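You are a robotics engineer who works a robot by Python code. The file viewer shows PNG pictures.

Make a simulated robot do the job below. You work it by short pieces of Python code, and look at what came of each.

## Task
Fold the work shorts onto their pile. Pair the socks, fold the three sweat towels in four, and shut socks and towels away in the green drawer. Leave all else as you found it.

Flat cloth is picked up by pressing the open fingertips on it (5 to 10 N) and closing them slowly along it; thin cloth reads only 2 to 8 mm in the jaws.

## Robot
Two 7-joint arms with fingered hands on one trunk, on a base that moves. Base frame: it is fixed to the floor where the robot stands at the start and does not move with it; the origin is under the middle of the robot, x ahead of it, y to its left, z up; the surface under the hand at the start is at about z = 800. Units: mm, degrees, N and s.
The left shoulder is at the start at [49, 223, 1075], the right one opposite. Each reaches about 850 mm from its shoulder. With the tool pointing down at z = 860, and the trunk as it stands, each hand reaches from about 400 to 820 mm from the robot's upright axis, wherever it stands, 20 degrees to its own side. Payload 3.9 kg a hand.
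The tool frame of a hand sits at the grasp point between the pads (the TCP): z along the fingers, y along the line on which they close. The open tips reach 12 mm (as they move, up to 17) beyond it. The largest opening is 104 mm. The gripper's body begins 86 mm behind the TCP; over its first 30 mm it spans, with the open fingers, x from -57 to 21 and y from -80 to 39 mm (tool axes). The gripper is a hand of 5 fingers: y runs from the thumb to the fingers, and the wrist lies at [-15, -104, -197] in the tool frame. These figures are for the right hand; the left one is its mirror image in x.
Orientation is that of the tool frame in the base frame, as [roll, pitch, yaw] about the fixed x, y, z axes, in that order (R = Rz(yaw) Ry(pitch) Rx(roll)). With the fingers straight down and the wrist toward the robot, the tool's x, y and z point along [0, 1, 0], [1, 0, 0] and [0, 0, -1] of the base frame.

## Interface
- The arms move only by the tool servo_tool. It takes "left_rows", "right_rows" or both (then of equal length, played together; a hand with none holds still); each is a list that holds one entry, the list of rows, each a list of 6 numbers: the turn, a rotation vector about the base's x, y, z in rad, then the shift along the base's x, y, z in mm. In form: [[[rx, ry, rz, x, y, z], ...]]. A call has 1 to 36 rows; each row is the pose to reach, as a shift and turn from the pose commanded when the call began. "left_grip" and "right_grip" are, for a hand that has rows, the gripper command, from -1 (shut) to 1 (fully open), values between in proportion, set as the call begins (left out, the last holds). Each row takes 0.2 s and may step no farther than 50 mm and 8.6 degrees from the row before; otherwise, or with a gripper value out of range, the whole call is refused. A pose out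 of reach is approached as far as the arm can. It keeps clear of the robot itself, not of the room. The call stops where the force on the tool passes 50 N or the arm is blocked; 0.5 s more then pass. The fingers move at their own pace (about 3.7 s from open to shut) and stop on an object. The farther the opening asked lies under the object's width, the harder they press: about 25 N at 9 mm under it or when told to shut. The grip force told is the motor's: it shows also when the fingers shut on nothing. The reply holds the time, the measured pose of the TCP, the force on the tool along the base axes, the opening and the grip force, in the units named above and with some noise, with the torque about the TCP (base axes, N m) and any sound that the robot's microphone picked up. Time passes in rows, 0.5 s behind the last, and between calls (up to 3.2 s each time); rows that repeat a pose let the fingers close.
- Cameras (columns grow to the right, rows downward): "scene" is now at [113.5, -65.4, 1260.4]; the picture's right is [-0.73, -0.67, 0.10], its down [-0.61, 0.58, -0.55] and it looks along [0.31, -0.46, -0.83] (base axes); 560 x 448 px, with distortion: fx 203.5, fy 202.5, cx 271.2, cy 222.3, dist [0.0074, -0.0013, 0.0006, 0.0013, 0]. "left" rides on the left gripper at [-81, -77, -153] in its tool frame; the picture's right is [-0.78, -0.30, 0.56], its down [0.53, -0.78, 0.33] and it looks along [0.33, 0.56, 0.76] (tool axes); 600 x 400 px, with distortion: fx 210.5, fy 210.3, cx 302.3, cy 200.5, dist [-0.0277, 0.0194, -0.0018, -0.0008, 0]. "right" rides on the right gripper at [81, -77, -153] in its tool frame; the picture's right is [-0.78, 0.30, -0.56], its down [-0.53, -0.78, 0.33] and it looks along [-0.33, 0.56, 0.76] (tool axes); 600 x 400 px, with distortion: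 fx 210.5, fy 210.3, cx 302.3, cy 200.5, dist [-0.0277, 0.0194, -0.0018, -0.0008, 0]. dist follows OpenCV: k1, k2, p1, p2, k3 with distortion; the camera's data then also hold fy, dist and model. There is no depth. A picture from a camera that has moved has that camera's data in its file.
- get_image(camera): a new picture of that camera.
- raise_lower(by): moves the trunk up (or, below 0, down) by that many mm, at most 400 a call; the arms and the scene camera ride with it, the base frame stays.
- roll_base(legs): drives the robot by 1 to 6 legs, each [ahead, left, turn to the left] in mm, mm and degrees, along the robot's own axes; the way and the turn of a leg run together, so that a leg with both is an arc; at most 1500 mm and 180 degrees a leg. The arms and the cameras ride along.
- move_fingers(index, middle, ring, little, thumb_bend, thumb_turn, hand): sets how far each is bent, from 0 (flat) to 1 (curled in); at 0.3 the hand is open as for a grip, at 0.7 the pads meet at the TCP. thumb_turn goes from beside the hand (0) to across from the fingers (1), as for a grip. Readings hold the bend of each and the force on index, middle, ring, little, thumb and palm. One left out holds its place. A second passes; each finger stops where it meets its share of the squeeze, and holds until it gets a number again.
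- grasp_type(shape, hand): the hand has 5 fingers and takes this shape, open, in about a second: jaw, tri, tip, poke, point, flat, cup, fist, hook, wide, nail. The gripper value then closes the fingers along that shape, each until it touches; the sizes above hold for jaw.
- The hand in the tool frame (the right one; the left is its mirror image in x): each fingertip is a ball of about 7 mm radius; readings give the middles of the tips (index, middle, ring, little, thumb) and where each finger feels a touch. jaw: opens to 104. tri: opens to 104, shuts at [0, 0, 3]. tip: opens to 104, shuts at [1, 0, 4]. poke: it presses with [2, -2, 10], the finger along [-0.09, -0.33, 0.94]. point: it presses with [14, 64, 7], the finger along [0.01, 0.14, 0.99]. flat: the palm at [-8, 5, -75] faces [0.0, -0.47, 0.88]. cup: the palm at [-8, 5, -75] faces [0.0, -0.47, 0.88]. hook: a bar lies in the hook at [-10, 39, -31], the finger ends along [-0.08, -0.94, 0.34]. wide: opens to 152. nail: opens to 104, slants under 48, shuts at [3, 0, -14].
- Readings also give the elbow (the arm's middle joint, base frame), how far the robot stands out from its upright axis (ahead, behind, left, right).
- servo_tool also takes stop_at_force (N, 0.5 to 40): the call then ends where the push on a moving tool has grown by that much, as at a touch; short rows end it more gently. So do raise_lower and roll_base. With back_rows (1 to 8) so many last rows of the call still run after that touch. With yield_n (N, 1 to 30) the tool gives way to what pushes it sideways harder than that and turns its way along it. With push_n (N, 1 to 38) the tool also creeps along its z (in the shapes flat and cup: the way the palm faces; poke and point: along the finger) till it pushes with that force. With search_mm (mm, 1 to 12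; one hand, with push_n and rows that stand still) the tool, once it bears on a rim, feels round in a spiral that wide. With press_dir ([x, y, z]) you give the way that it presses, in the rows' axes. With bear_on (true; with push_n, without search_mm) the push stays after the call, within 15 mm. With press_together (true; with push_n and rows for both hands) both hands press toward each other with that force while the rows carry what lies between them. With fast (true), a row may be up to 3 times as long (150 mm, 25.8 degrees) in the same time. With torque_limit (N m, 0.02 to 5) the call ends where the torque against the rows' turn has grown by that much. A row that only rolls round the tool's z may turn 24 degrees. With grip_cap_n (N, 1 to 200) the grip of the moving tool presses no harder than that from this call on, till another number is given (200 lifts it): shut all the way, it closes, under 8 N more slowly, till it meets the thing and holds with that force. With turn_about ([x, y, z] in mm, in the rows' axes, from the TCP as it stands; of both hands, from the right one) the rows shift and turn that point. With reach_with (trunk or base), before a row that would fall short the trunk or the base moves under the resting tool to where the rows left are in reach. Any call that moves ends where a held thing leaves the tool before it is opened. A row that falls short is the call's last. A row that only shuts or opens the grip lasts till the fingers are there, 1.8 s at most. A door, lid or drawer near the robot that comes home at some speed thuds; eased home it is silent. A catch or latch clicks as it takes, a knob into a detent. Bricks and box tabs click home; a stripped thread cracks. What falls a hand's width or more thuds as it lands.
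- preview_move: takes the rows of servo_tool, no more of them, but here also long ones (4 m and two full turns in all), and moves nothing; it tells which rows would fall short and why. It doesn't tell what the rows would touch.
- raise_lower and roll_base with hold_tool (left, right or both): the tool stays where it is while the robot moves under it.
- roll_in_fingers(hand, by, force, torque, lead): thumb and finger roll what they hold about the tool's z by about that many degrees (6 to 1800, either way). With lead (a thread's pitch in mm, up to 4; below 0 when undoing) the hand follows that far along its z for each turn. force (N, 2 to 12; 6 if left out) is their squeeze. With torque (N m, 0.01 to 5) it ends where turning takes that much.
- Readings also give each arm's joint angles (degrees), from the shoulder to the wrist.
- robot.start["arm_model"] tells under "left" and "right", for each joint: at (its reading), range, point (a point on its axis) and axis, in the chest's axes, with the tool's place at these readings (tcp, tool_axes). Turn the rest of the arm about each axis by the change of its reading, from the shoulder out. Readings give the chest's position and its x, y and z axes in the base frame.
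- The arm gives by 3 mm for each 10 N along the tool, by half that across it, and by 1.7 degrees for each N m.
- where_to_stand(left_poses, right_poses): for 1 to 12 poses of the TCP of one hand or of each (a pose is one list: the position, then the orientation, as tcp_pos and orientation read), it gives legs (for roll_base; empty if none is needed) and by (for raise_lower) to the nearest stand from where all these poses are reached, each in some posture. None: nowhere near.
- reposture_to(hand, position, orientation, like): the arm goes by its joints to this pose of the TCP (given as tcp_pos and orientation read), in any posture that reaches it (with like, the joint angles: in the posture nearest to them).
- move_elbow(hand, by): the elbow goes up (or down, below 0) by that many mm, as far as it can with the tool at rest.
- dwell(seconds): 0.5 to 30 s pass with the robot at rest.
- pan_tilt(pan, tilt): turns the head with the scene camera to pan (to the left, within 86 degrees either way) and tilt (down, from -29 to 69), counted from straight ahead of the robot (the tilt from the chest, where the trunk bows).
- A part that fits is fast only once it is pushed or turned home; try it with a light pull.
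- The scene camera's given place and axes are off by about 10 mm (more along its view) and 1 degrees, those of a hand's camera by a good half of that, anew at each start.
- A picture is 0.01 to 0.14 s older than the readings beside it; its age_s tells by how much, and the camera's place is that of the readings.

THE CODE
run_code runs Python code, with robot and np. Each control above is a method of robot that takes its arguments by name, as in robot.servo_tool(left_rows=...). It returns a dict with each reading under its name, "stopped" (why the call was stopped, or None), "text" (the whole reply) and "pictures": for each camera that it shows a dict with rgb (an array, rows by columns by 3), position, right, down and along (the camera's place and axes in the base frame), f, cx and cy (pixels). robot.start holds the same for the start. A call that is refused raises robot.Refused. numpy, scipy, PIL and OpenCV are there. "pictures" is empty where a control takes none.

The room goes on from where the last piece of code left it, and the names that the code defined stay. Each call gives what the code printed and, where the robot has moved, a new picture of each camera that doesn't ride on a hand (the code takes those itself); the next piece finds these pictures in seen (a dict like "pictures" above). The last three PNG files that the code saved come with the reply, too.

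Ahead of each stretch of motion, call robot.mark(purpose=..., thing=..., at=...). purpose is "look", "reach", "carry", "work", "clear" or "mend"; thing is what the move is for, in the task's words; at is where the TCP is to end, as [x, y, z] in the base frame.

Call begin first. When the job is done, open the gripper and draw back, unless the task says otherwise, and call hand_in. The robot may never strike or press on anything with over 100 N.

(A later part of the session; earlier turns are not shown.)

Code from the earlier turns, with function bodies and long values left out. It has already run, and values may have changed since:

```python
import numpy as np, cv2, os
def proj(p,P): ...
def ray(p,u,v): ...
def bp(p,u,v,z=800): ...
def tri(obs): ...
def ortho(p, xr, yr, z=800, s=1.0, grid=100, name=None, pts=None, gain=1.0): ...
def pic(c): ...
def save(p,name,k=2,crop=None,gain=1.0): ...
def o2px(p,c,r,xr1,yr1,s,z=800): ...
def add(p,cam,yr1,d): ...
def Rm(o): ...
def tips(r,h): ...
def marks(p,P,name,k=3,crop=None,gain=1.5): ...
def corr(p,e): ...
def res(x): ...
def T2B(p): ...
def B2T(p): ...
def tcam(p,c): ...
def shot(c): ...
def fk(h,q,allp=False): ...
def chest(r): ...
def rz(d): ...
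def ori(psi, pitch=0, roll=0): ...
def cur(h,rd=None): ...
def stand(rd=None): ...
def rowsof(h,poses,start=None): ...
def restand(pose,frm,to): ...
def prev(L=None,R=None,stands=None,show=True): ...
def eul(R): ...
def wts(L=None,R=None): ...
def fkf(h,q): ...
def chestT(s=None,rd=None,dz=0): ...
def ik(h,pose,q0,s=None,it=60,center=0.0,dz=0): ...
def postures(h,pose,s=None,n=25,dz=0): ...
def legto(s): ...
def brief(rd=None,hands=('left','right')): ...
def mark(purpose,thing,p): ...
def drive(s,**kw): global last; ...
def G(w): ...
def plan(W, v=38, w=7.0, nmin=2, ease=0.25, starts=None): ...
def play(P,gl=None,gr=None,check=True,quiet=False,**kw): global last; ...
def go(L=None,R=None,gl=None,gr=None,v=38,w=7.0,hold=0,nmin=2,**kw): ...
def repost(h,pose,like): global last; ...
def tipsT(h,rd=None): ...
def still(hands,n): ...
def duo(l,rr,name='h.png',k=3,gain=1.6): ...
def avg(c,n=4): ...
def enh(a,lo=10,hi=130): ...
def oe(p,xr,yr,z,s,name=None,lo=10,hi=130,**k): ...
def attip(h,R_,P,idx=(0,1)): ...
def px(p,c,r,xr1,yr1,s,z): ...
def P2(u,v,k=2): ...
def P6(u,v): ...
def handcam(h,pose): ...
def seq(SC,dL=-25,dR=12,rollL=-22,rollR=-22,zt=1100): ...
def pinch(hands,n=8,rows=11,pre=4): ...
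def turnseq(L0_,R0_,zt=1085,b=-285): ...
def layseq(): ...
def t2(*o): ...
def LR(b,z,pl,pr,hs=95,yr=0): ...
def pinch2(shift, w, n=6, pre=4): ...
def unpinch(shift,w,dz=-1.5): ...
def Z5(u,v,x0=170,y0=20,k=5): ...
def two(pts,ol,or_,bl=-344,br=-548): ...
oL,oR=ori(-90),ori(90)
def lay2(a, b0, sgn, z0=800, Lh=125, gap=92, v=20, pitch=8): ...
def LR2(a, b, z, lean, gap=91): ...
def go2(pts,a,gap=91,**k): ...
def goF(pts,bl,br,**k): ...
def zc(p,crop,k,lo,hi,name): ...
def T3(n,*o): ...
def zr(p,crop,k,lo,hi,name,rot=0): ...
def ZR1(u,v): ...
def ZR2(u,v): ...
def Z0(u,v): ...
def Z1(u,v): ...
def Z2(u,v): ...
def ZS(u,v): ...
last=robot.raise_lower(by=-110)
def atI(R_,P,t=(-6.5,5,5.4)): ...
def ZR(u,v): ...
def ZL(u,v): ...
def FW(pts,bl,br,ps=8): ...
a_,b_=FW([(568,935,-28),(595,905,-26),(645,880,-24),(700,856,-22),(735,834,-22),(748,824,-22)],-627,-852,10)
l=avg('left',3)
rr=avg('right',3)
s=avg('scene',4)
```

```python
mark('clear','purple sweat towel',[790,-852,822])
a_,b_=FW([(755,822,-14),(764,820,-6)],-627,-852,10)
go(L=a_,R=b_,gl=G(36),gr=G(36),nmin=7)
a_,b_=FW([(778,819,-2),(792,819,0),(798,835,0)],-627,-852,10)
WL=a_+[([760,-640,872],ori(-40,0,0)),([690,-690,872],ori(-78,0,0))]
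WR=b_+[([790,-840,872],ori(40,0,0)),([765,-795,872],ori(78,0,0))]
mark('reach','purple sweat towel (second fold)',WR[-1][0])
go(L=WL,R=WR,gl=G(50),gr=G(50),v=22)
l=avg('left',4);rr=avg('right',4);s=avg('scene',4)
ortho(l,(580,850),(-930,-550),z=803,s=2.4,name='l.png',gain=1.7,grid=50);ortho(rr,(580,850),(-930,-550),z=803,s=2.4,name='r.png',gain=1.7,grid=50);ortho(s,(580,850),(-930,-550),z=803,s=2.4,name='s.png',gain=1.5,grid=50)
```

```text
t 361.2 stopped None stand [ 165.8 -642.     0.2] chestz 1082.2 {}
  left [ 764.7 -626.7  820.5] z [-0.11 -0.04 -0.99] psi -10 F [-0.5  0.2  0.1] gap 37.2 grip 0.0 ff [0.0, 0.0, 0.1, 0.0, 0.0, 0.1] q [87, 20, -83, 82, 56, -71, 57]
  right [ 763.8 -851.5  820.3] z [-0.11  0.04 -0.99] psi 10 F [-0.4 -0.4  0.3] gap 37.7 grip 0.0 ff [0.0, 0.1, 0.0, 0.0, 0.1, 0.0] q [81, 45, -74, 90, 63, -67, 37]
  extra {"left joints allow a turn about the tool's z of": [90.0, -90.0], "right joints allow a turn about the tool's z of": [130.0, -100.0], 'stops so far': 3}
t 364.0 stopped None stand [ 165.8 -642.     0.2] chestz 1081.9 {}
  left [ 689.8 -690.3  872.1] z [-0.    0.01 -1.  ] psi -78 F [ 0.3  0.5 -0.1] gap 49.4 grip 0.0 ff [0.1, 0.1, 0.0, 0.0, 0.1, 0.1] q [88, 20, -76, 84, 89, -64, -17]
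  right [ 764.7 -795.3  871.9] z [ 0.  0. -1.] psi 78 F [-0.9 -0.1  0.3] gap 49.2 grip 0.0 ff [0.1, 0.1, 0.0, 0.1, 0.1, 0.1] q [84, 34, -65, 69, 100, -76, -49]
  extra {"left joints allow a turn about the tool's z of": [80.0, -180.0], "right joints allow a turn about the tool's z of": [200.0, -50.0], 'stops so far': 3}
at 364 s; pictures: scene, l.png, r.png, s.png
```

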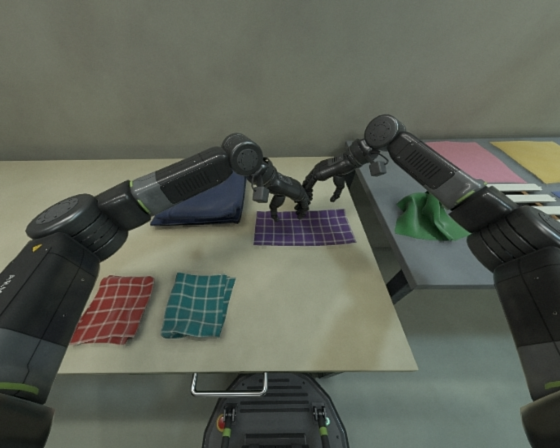

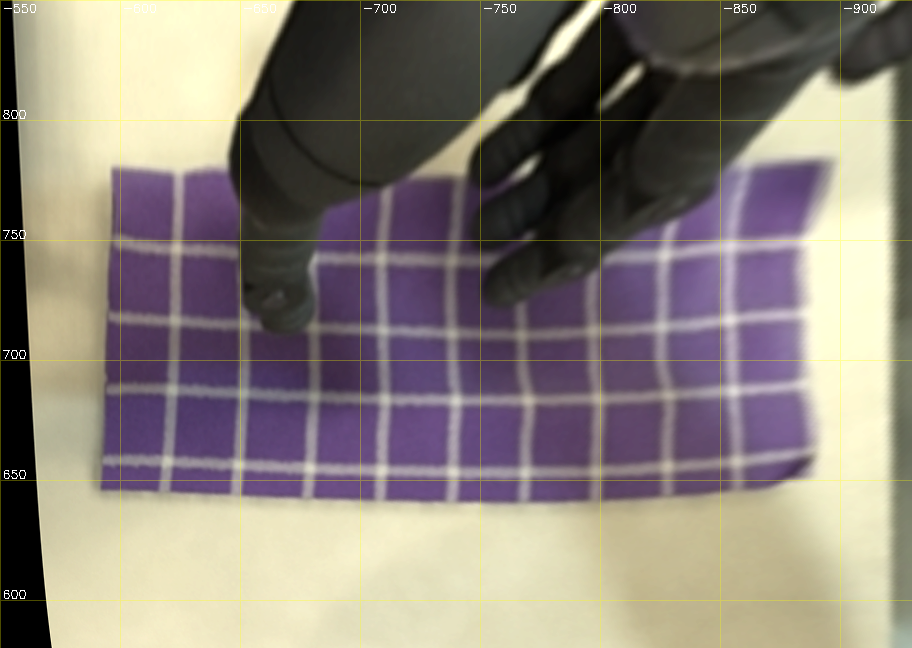

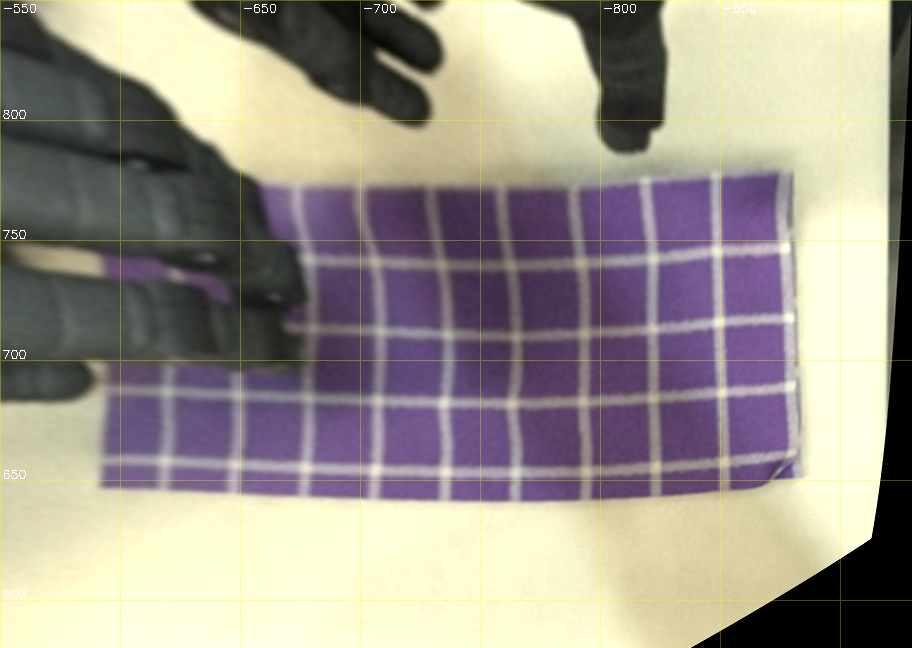

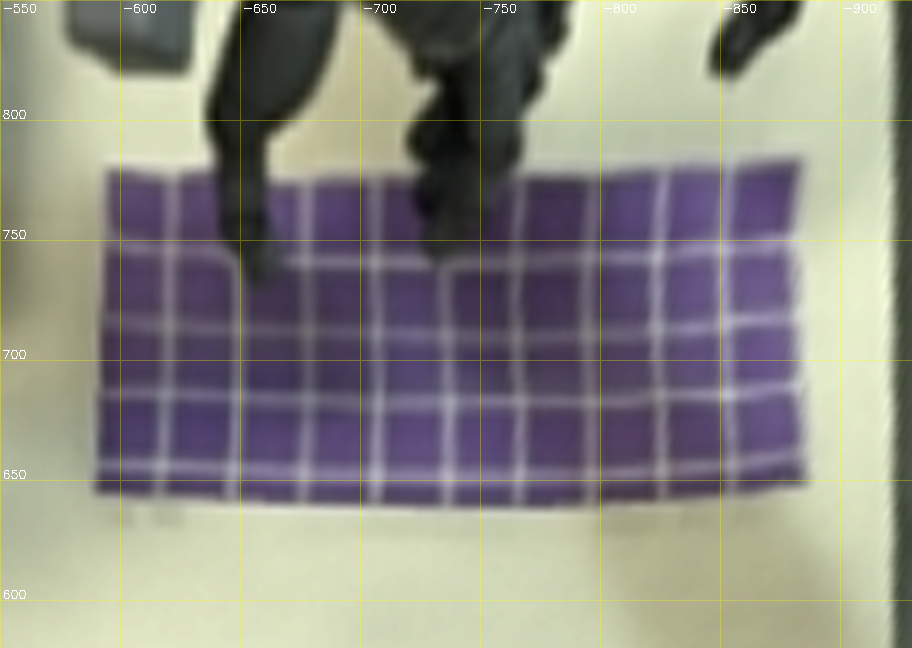

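```python
mark('reach','purple sweat towel (second fold)',[752,-741,815])
go(L=[([664,-735,850],ori(-88)),([662,-741,820],oL)],R=[([754,-748,850],ori(88)),([752,-741,820],oR)],v=20)
pinch2({'left':0,'right':0},50,n=7,pre=4)
mark('work','purple sweat towel (second fold)',[690,-780,975])
go(L=[([662,-742,865],oL),([645,-755,935],oL),([600,-780,978],ori(-90,8))],R=[([752,-742,865],oR),([735,-755,935],oR),([690,-780,978],ori(90,-8))],v=24)
l=avg('left',3);rr=avg('right',3);s=avg('scene',3)
save(l,'l.png',2,gain=1.7);save(rr,'r.png',2,gain=1.7);save(s,'s.png',5,crop=(220,130,420,300),gain=1.6)
for a in (440,470,500):
    W=[LR2(a,b,z,ln,90) for b,z,ln in ((-790,960,-20),(-760,915,-28),(-690,885,-28),(-620,827,-28))]
    o=prev(L=[w[0] for w in W],R=[w[1] for w in W],show=False);print(a,o['text'].split('left fingertips')[0])
```

```text
t 365.7 stopped None stand [ 165.8 -642.     0.2] chestz 1082.0 {}
  left [ 662.2 -741.3  819.2] z [ 0.  0. -1.] psi -90 F [0.1 0.2 0. ] gap 49.4 grip 0.1 ff [0.0, 0.1, 0.0, 0.0, 0.0, 0.0] q [83, 12, -79, 79, 91, -62, -29]
  right [ 752.2 -740.8  819.7] z [ 0.01 -0.   -1.  ] psi 90 F [-0.5  0.1  0.4] gap 49.2 grip 0.0 ff [0.1, 0.0, 0.0, 0.0, 0.0, 0.0] q [80, 27, -68, 65, 101, -75, -59]
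  extra {"left joints allow a turn about the tool's z of": [70.0, -170.0], "right joints allow a turn about the tool's z of": [90.0, -40.0], 'stops so far': 3}
t 371.6 stopped None stand [ 165.8 -642.     0.2] chestz 1082.1 {}
  left [ 663.  -741.   815.1] z [ 0.01 -0.   -1.  ] psi -90 F [2.  0.6 7.1] gap 0.0 grip 24.8 ff [0.0, 0.1, 0.0, 0.0, 0.0, 0.0] q [82, 12, -78, 78, 90, -61, -29]
  right [ 751.7 -739.5  813.6] z [ 0.01 -0.   -1.  ] psi 90 F [-1.4  0.1  6.6] gap 0.0 grip 25.0 ff [0.0, 0.0, 0.0, 0.0, 0.0, 0.0] q [80, 26, -68, 64, 100, -75, -59]
  extra {'left_mean force': [1.93, 0.51, 7.12], 'right_mean force': [-1.45, 0.29, 6.66], "left joints allow a turn about the tool's z of": [70.0, -170.0], "right joints allow a turn about the tool's z of": [90.0, -40.0], 'stops so far': 3}
t 373.9 stopped None stand [ 165.8 -642.     0.2] chestz 1081.0 {}
  left [ 599.4 -780.5  974.9] z [-0.   -0.14 -0.99] psi -90 F [ 1.3 -0.2 -0.2] gap 0.0 grip 25.1 ff [0.0, 0.0, 0.1, 0.1, 0.0, 0.1] q [93, 12, -70, 92, 94, -65, -11]
  right [ 690.1 -781.5  973.5] z [-0.   -0.14 -0.99] psi 90 F [-1.5  0.2  0.2] gap 0.0 grip 24.7 ff [0.1, 0.1, 0.1, 0.0, 0.0, 0.0] q [95, 35, -65, 82, 104, -91, -41]
  extra {"left joints allow a turn about the tool's z of": [80.0, -160.0], "right joints allow a turn about the tool's z of": [90.0, -80.0], 'stops so far': 3}
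440 every row is in reach

470 every row is in reach

500 every row is in reach
at 375 s; pictures: scene, l.png, r.png, s.png
```

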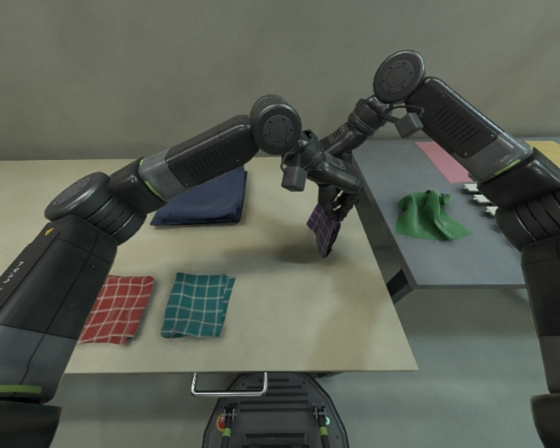

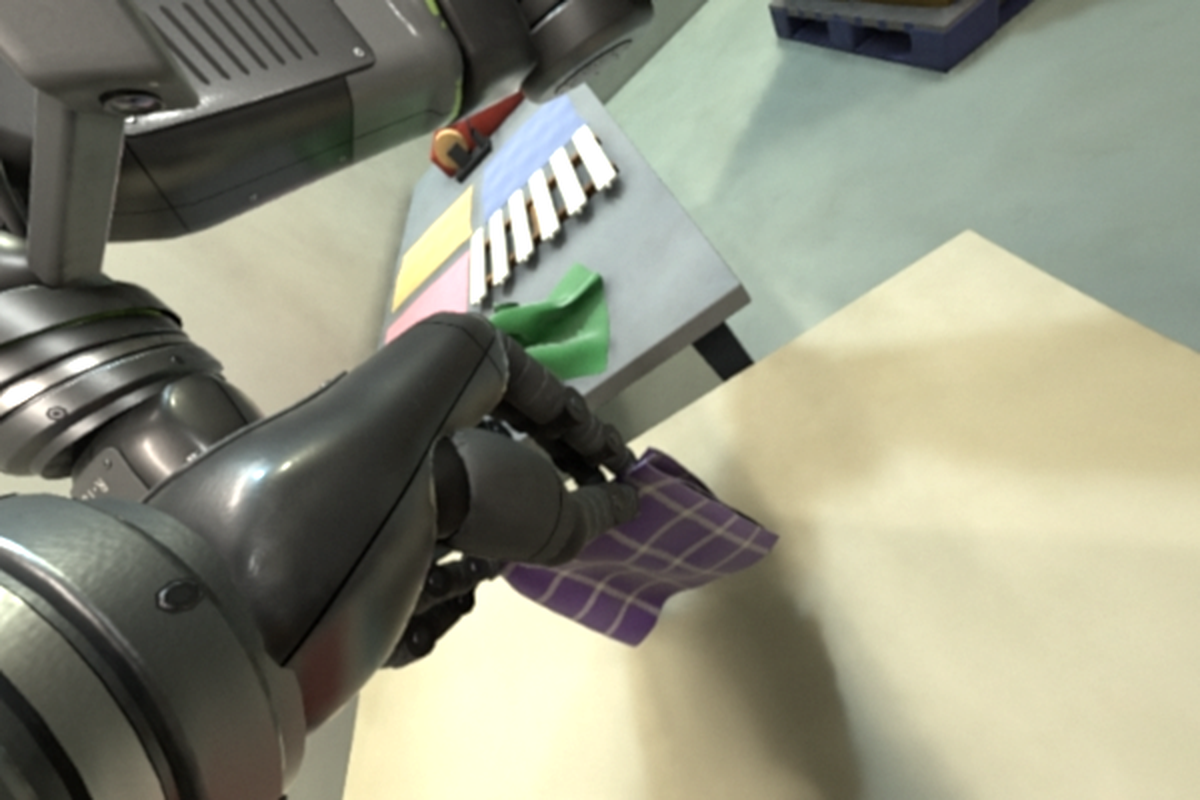

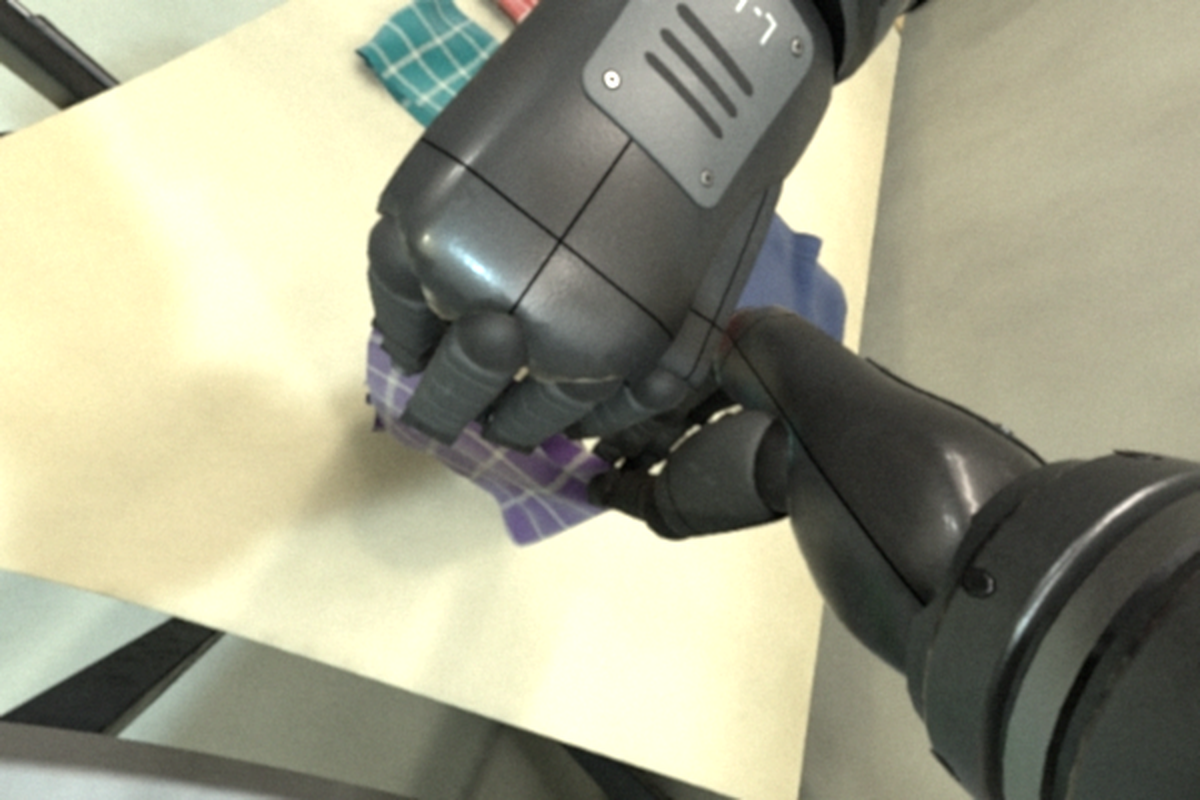

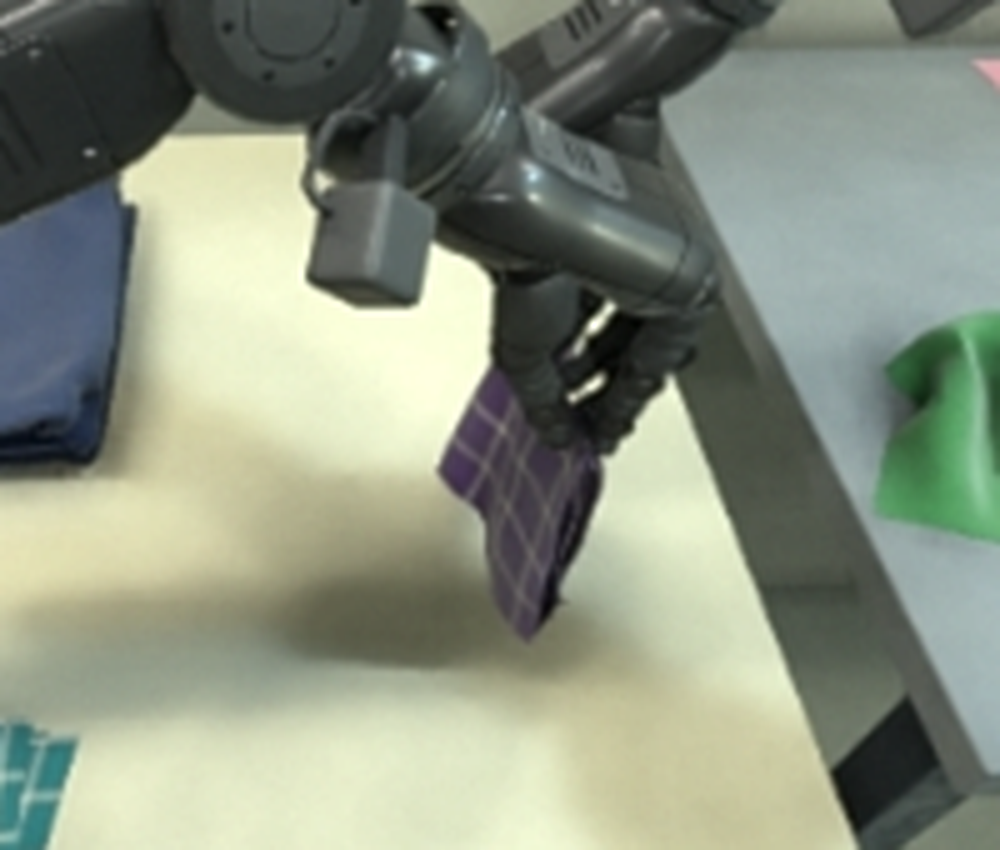

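```python
W=[LR2(520,-810,975,-14,90),LR2(450,-828,960,-22,90)]+[LR2(442,b,z,ln,90) for b,z,ln in ((-812,933,-26),(-772,919,-28),(-722,900,-28),(-668,866,-28),(-624,828,-28))]
mark('work','purple sweat towel (second fold)',W[-1][1][0])
go(L=[w[0] for w in W],R=[w[1] for w in W],v=20)
print({k:B2T(np.array(v)).round() for k,v in last.items() if k.endswith('_elbow')})
l=avg('left',3);rr=avg('right',3);s=avg('scene',3)
save(l,'l.png',2,gain=1.7);save(rr,'r.png',2,gain=1.7);save(s,'s.png',5,crop=(200,220,400,380),gain=1.6)
```

```text
t 380.7 stopped None stand [ 165.8 -642.     0.2] chestz 1082.7 {}
  left [ 441.5 -623.8  827.9] z [ 0.   -0.47 -0.88] psi -90 F [ 1.8 -0.5  0.6] gap 0.0 grip 26.0 ff [0.1, 0.0, 0.0, 0.1, 0.0, 0.0] q [67, 59, -86, 136, 90, -24, -30]
  right [ 532.4 -623.8  828.4] z [-0.   -0.47 -0.88] psi 90 F [-2.   0.5  0.9] gap 0.0 grip 25.0 ff [0.0, 0.1, 0.0, 0.0, 0.0, 0.0] q [87, 14, -84, 106, 81, -87, 1]
  extra {"left joints allow a turn about the tool's z of": [80.0, 0.0], "right joints allow a turn about the tool's z of": [90.0, -120.0], 'stops so far': 3}
{'left_elbow': array([ 376., -149.,  985.]), 'right_elbow': array([ 530., -926., 1022.])}
at 381 s; pictures: scene, l.png, r.png, s.png
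```

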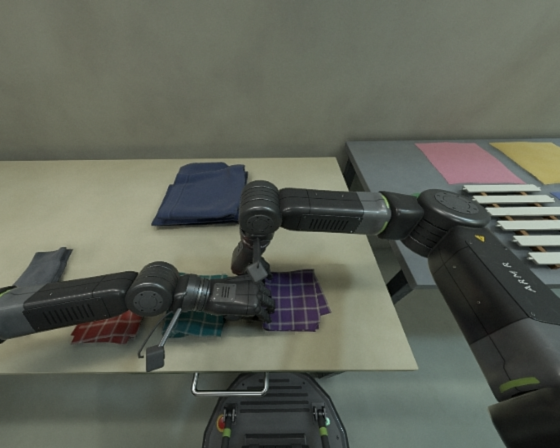

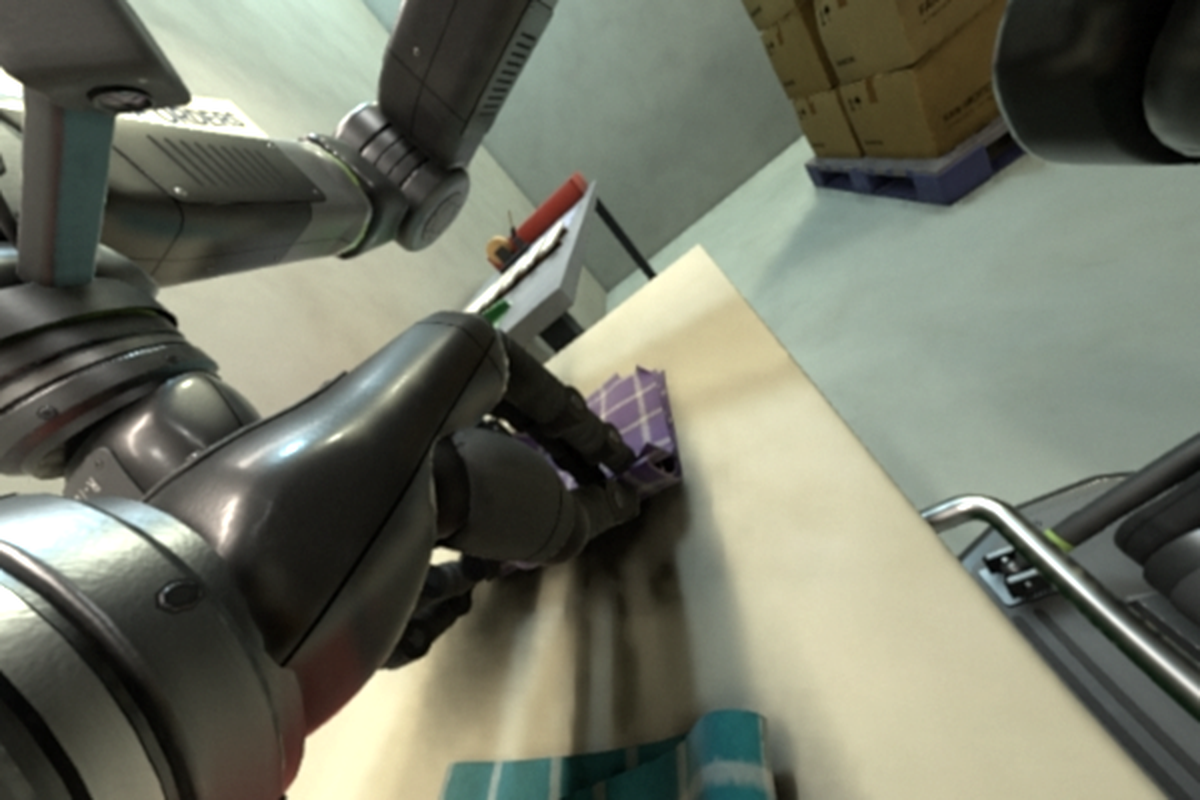

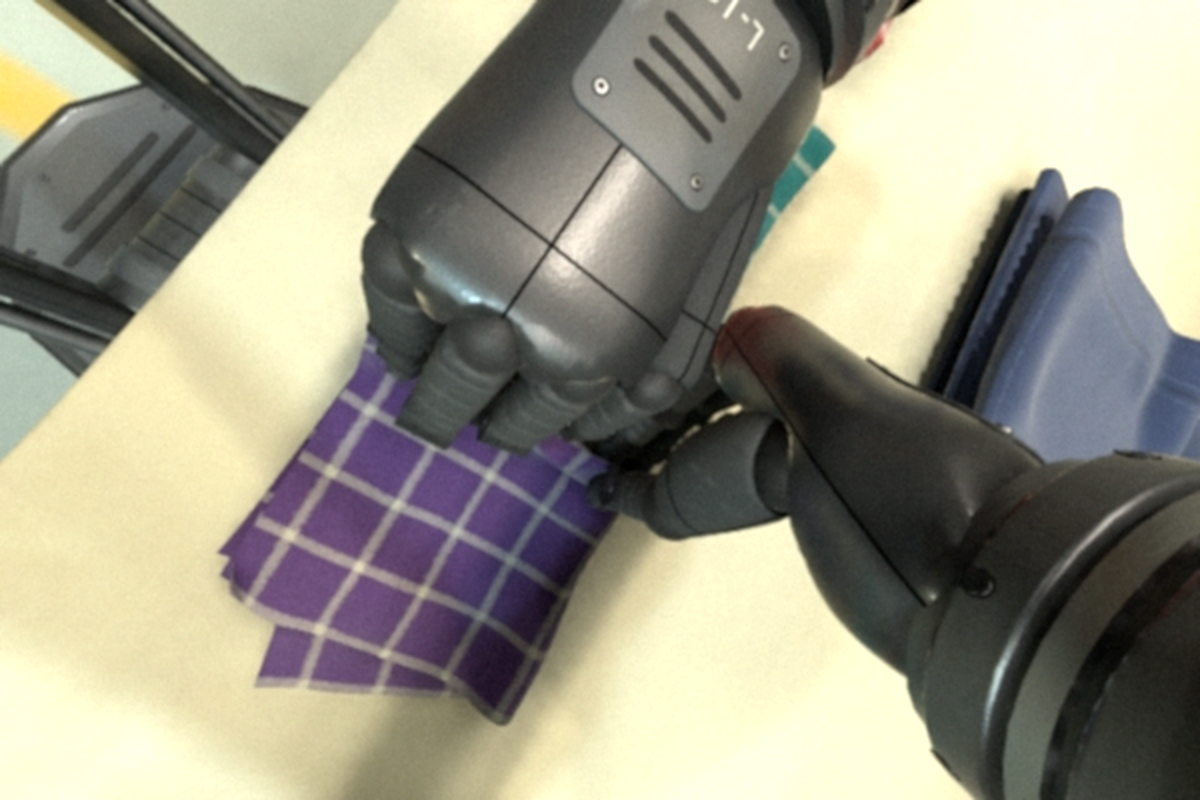

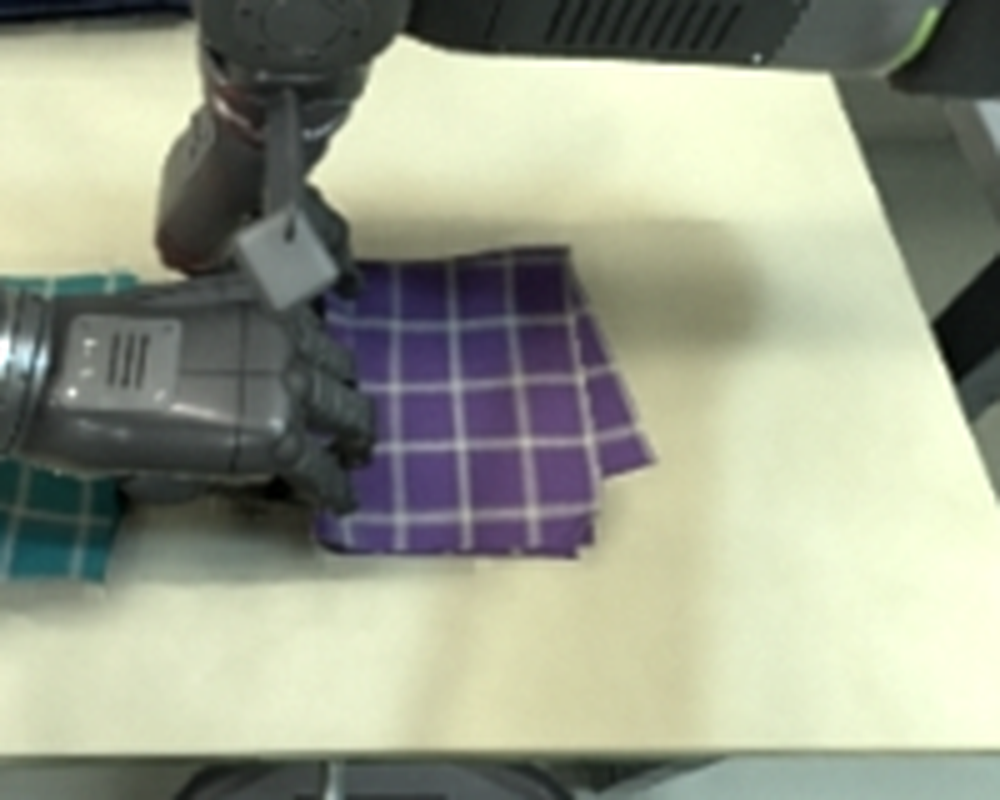

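```python
l=avg('left',8);rr=avg('right',8);s=avg('scene',8)
ortho(rr,(390,590),(-820,-600),z=806,s=4.5,name='r.png',gain=2.0,grid=50)
zr(l,(280,170,360,260),11,5,130,'l.png')
ortho(s,(390,590),(-820,-600),z=806,s=4.5,name='s.png',gain=1.8,grid=50)
```

```text
at 381 s; pictures: r.png, l.png, s.png
```

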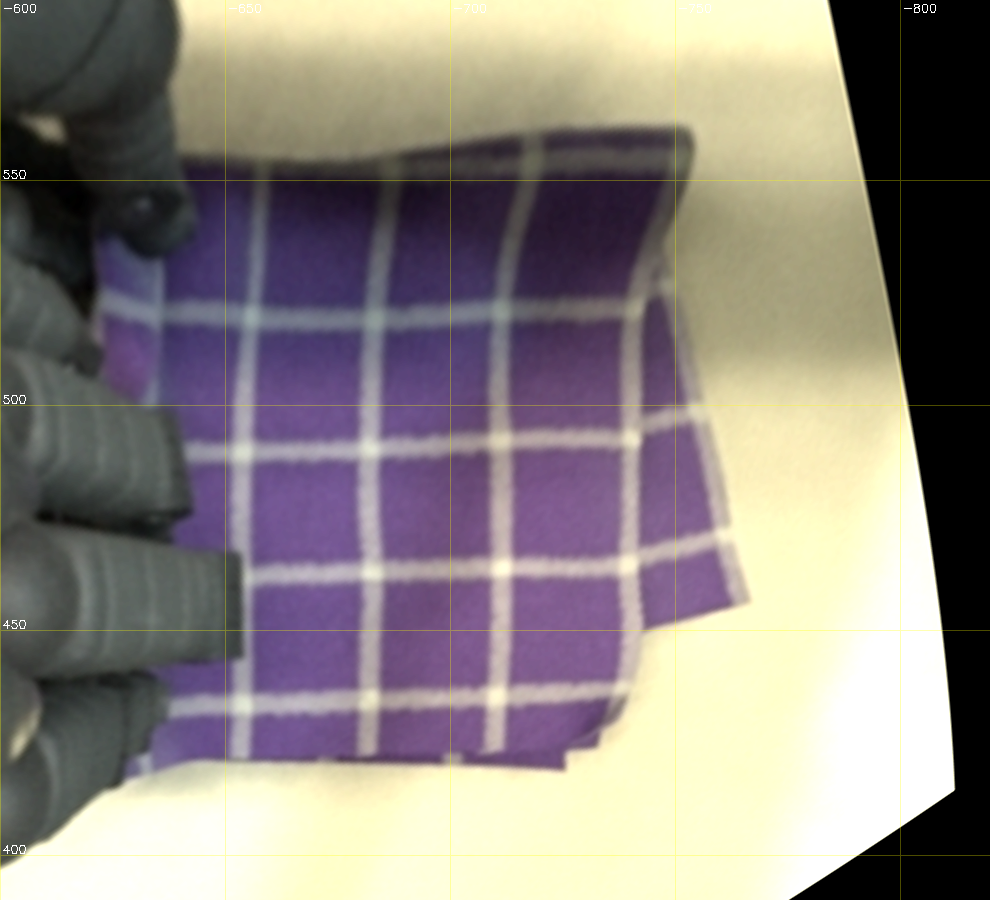

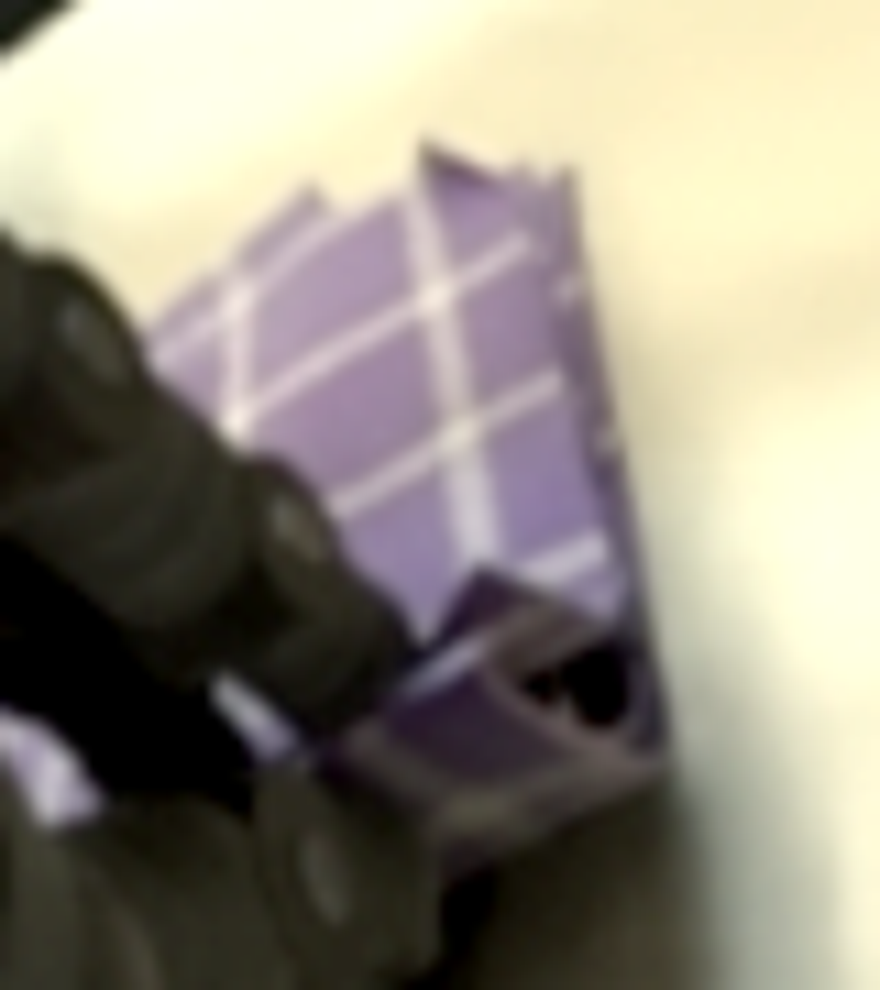

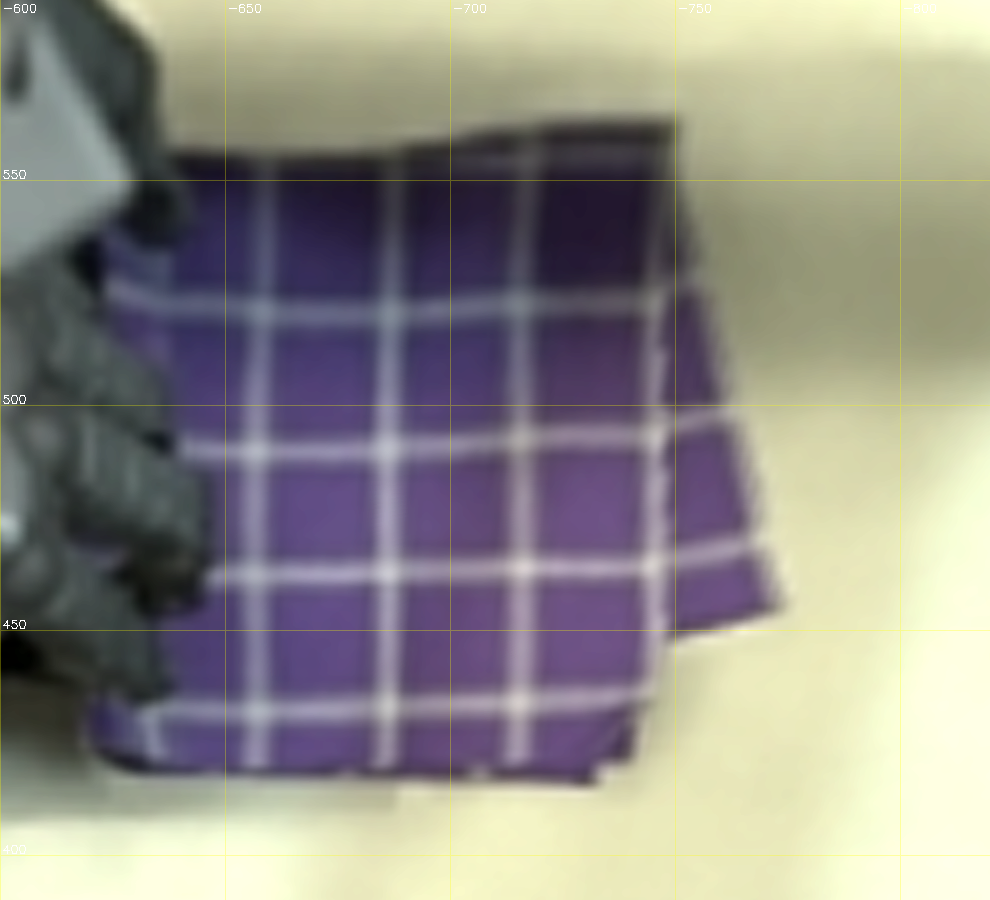

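```python
mark('clear','purple sweat towel',[420,-500,930])
unpinch({'left':-10},28,dz=0)
pl,Rl=cur('left')
mark('carry','purple sweat towel',[560,-720,1030])
WL=[(pl+[-4,22,22],Rl),([430,-540,900],ori(-88,26,3)),([440,-470,945],ori(-80,22,8)),([450,-440,960],ori(-70,20,10))]
pr,Rr=cur('right')
WR=[(pr+[0,-2,8],Rr),([528,-645,880],ori(90,-20,-8)),([535,-690,965],ori(88,-8,-28)),([560,-720,1030],ori(85,0,-40))]
go(L=WL,R=WR,v=22,w=5)
l=avg('left',3);rr=avg('right',3);s=avg('scene',3)
save(l,'l.png',2,gain=1.7);save(rr,'r.png',2,gain=1.7);save(s,'s.png',5,crop=(220,150,420,330),gain=1.6)
```

```text
t 381.9 stopped None stand [ 165.8 -642.     0.2] chestz 1082.7 {}
  left [ 440.6 -614.3  827.6] z [-0.   -0.47 -0.88] psi -90 F [ 0.5 -0.3  0.2] gap 29.5 grip 0.1 ff [0.1, 0.0, 0.1, 0.1, 0.2, 0.0] q [67, 61, -86, 137, 94, -24, -35]
  extra {"left joints allow a turn about the tool's z of": [80.0, 0.0], 'stops so far': 3}
NOT MOVED {'left hand would fall short': 'row 5, 6, 7, 8, 9, 10, 11, 12, 13, 14 (row 5: joint 4 at its end (1 is at the shoulder); short by 12.0 mm and 1.0 degrees; the last pose is in reach with the trunk moved by 100.0 mm; with reach_with the robot looks for a place from which the rows are in reach)'}
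Traceback (most recent call last):
  File "code127", line 8, in <module>
    go(L=WL,R=WR,v=22,w=5)
    ~~^^^^^^^^^^^^^^^^^^^^
  File "code11", line 38, in go
    return play(P,gl,gr,**kw)
  File "code11", line 27, in play
    if bad: print('NOT MOVED',bad);raise RuntimeError('falls short')
                                   ^^^^^^^^^^^^^^^^^^^^^^^^^^^^^^^^^
RuntimeError: falls short
at 382 s; pictures: scene
```

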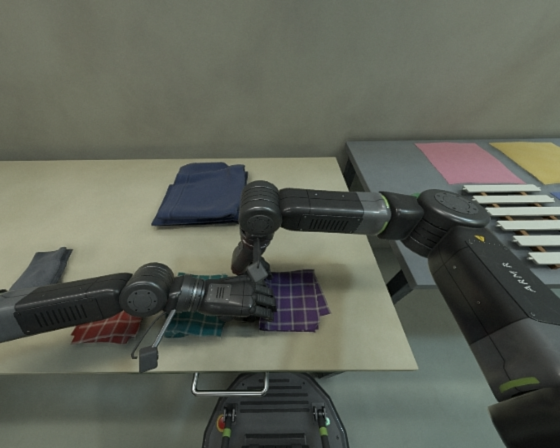

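```python
WL=[(pl+[3,20,20],Rl),([458,-540,866],ori(-88,28,0)),([490,-455,895],ori(-82,26,3)),([520,-400,930],ori(-72,22,5))]
WR=[(pr+[0,-2,8],Rr),([534,-645,880],ori(90,-20,-8)),([548,-690,965],ori(88,-8,-28)),([590,-720,1030],ori(85,0,-40))]
go(L=WL,R=WR,v=22,w=5)
l=avg('left',3);rr=avg('right',3);s=avg('scene',3)
save(l,'l.png',2,gain=1.7);save(rr,'r.png',2,gain=1.7);save(s,'s.png',5,crop=(220,130,420,310),gain=1.6)
```

```text
t 385.8 stopped None stand [ 165.8 -642.     0.2] chestz 1081.8 {}
  left [ 520.8 -399.1  929.9] z [ 0.2  -0.33 -0.92] psi -72 F [ 0.6 -0.1 -0.2] gap 29.5 grip 0.2 ff [0.1, 0.0, 0.0, 0.1, 0.0, 0.0] q [71, 97, -65, 128, 137, -43, -63]
  right [ 589.9 -720.2 1030.1] z [ 0.64 -0.06 -0.76] psi 85 F [-1.  -0.3  0.2] gap 0.0 grip 24.4 ff [0.0, 0.0, 0.1, 0.0, 0.0, 0.0] q [96, 48, -61, 134, 73, -72, -10]
  extra {"left joints allow a turn about the tool's z of": [170.0, -30.0], "right joints allow a turn about the tool's z of": [30.0, -200.0], 'stops so far': 3}
at 386 s; pictures: scene, l.png, r.png, s.png
```

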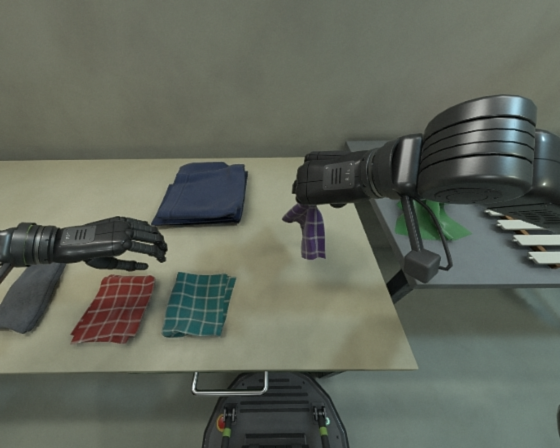

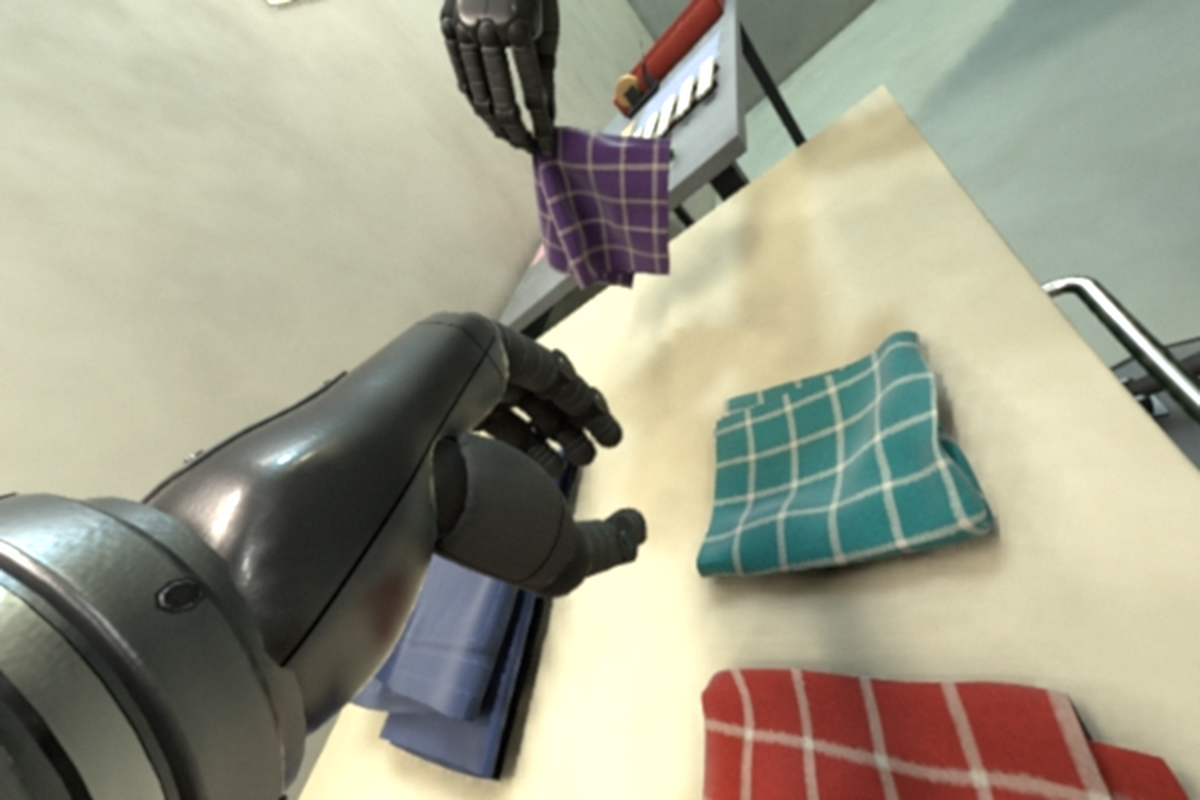

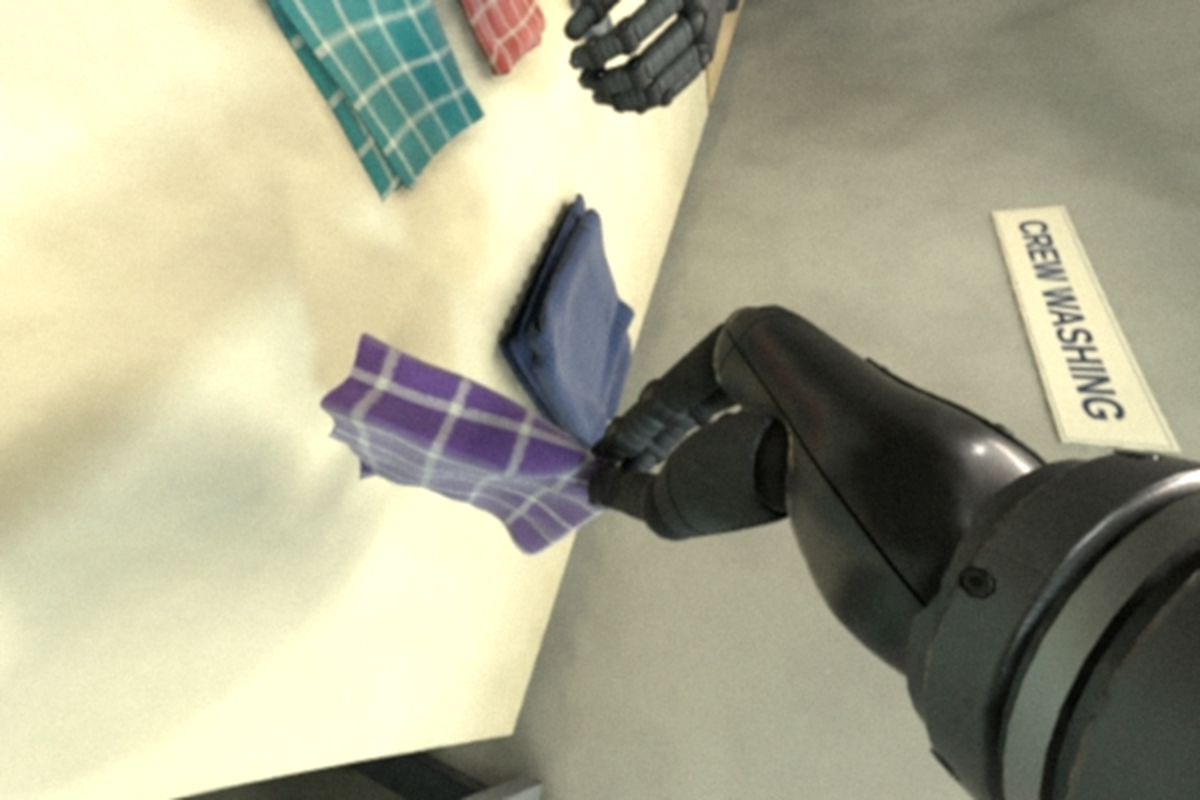

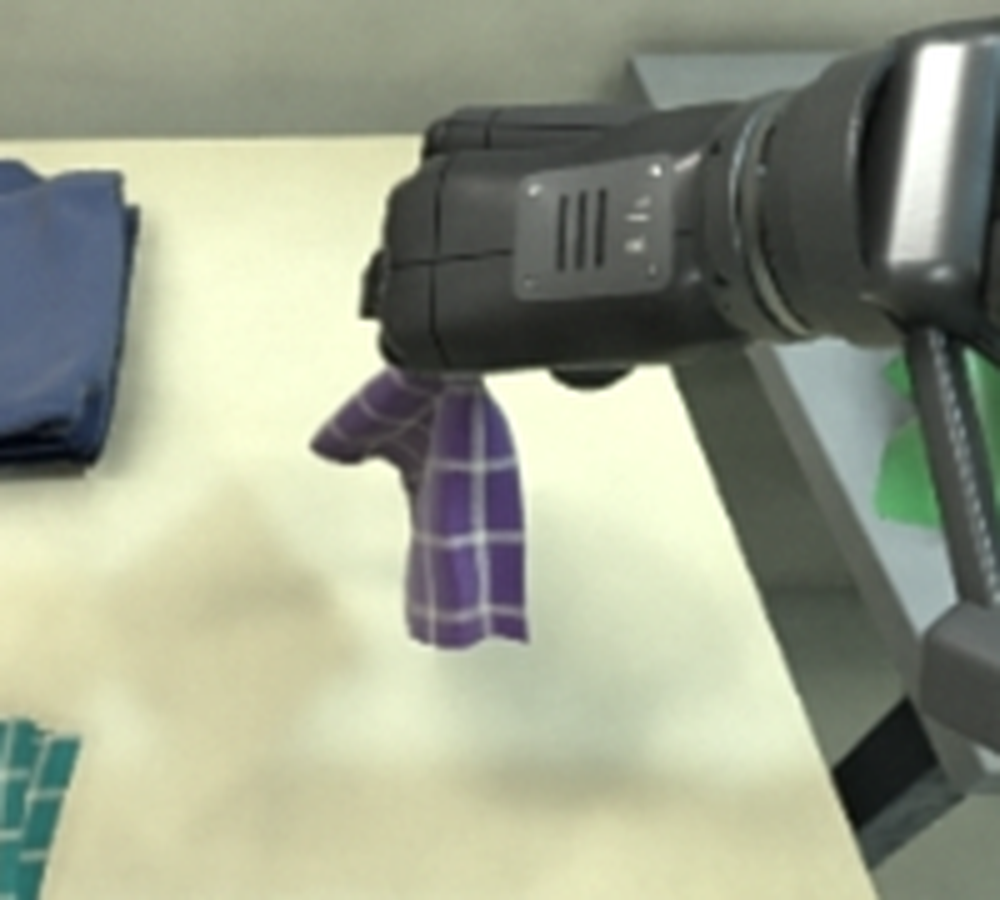

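```python
l=avg('left',8);rr=avg('right',8)
zr(l,(255,50,350,155),9,5,120,'l.png');zr(rr,(150,155,310,290),6,5,150,'r.png')
```

```text
at 386 s; pictures: l.png, r.png
```

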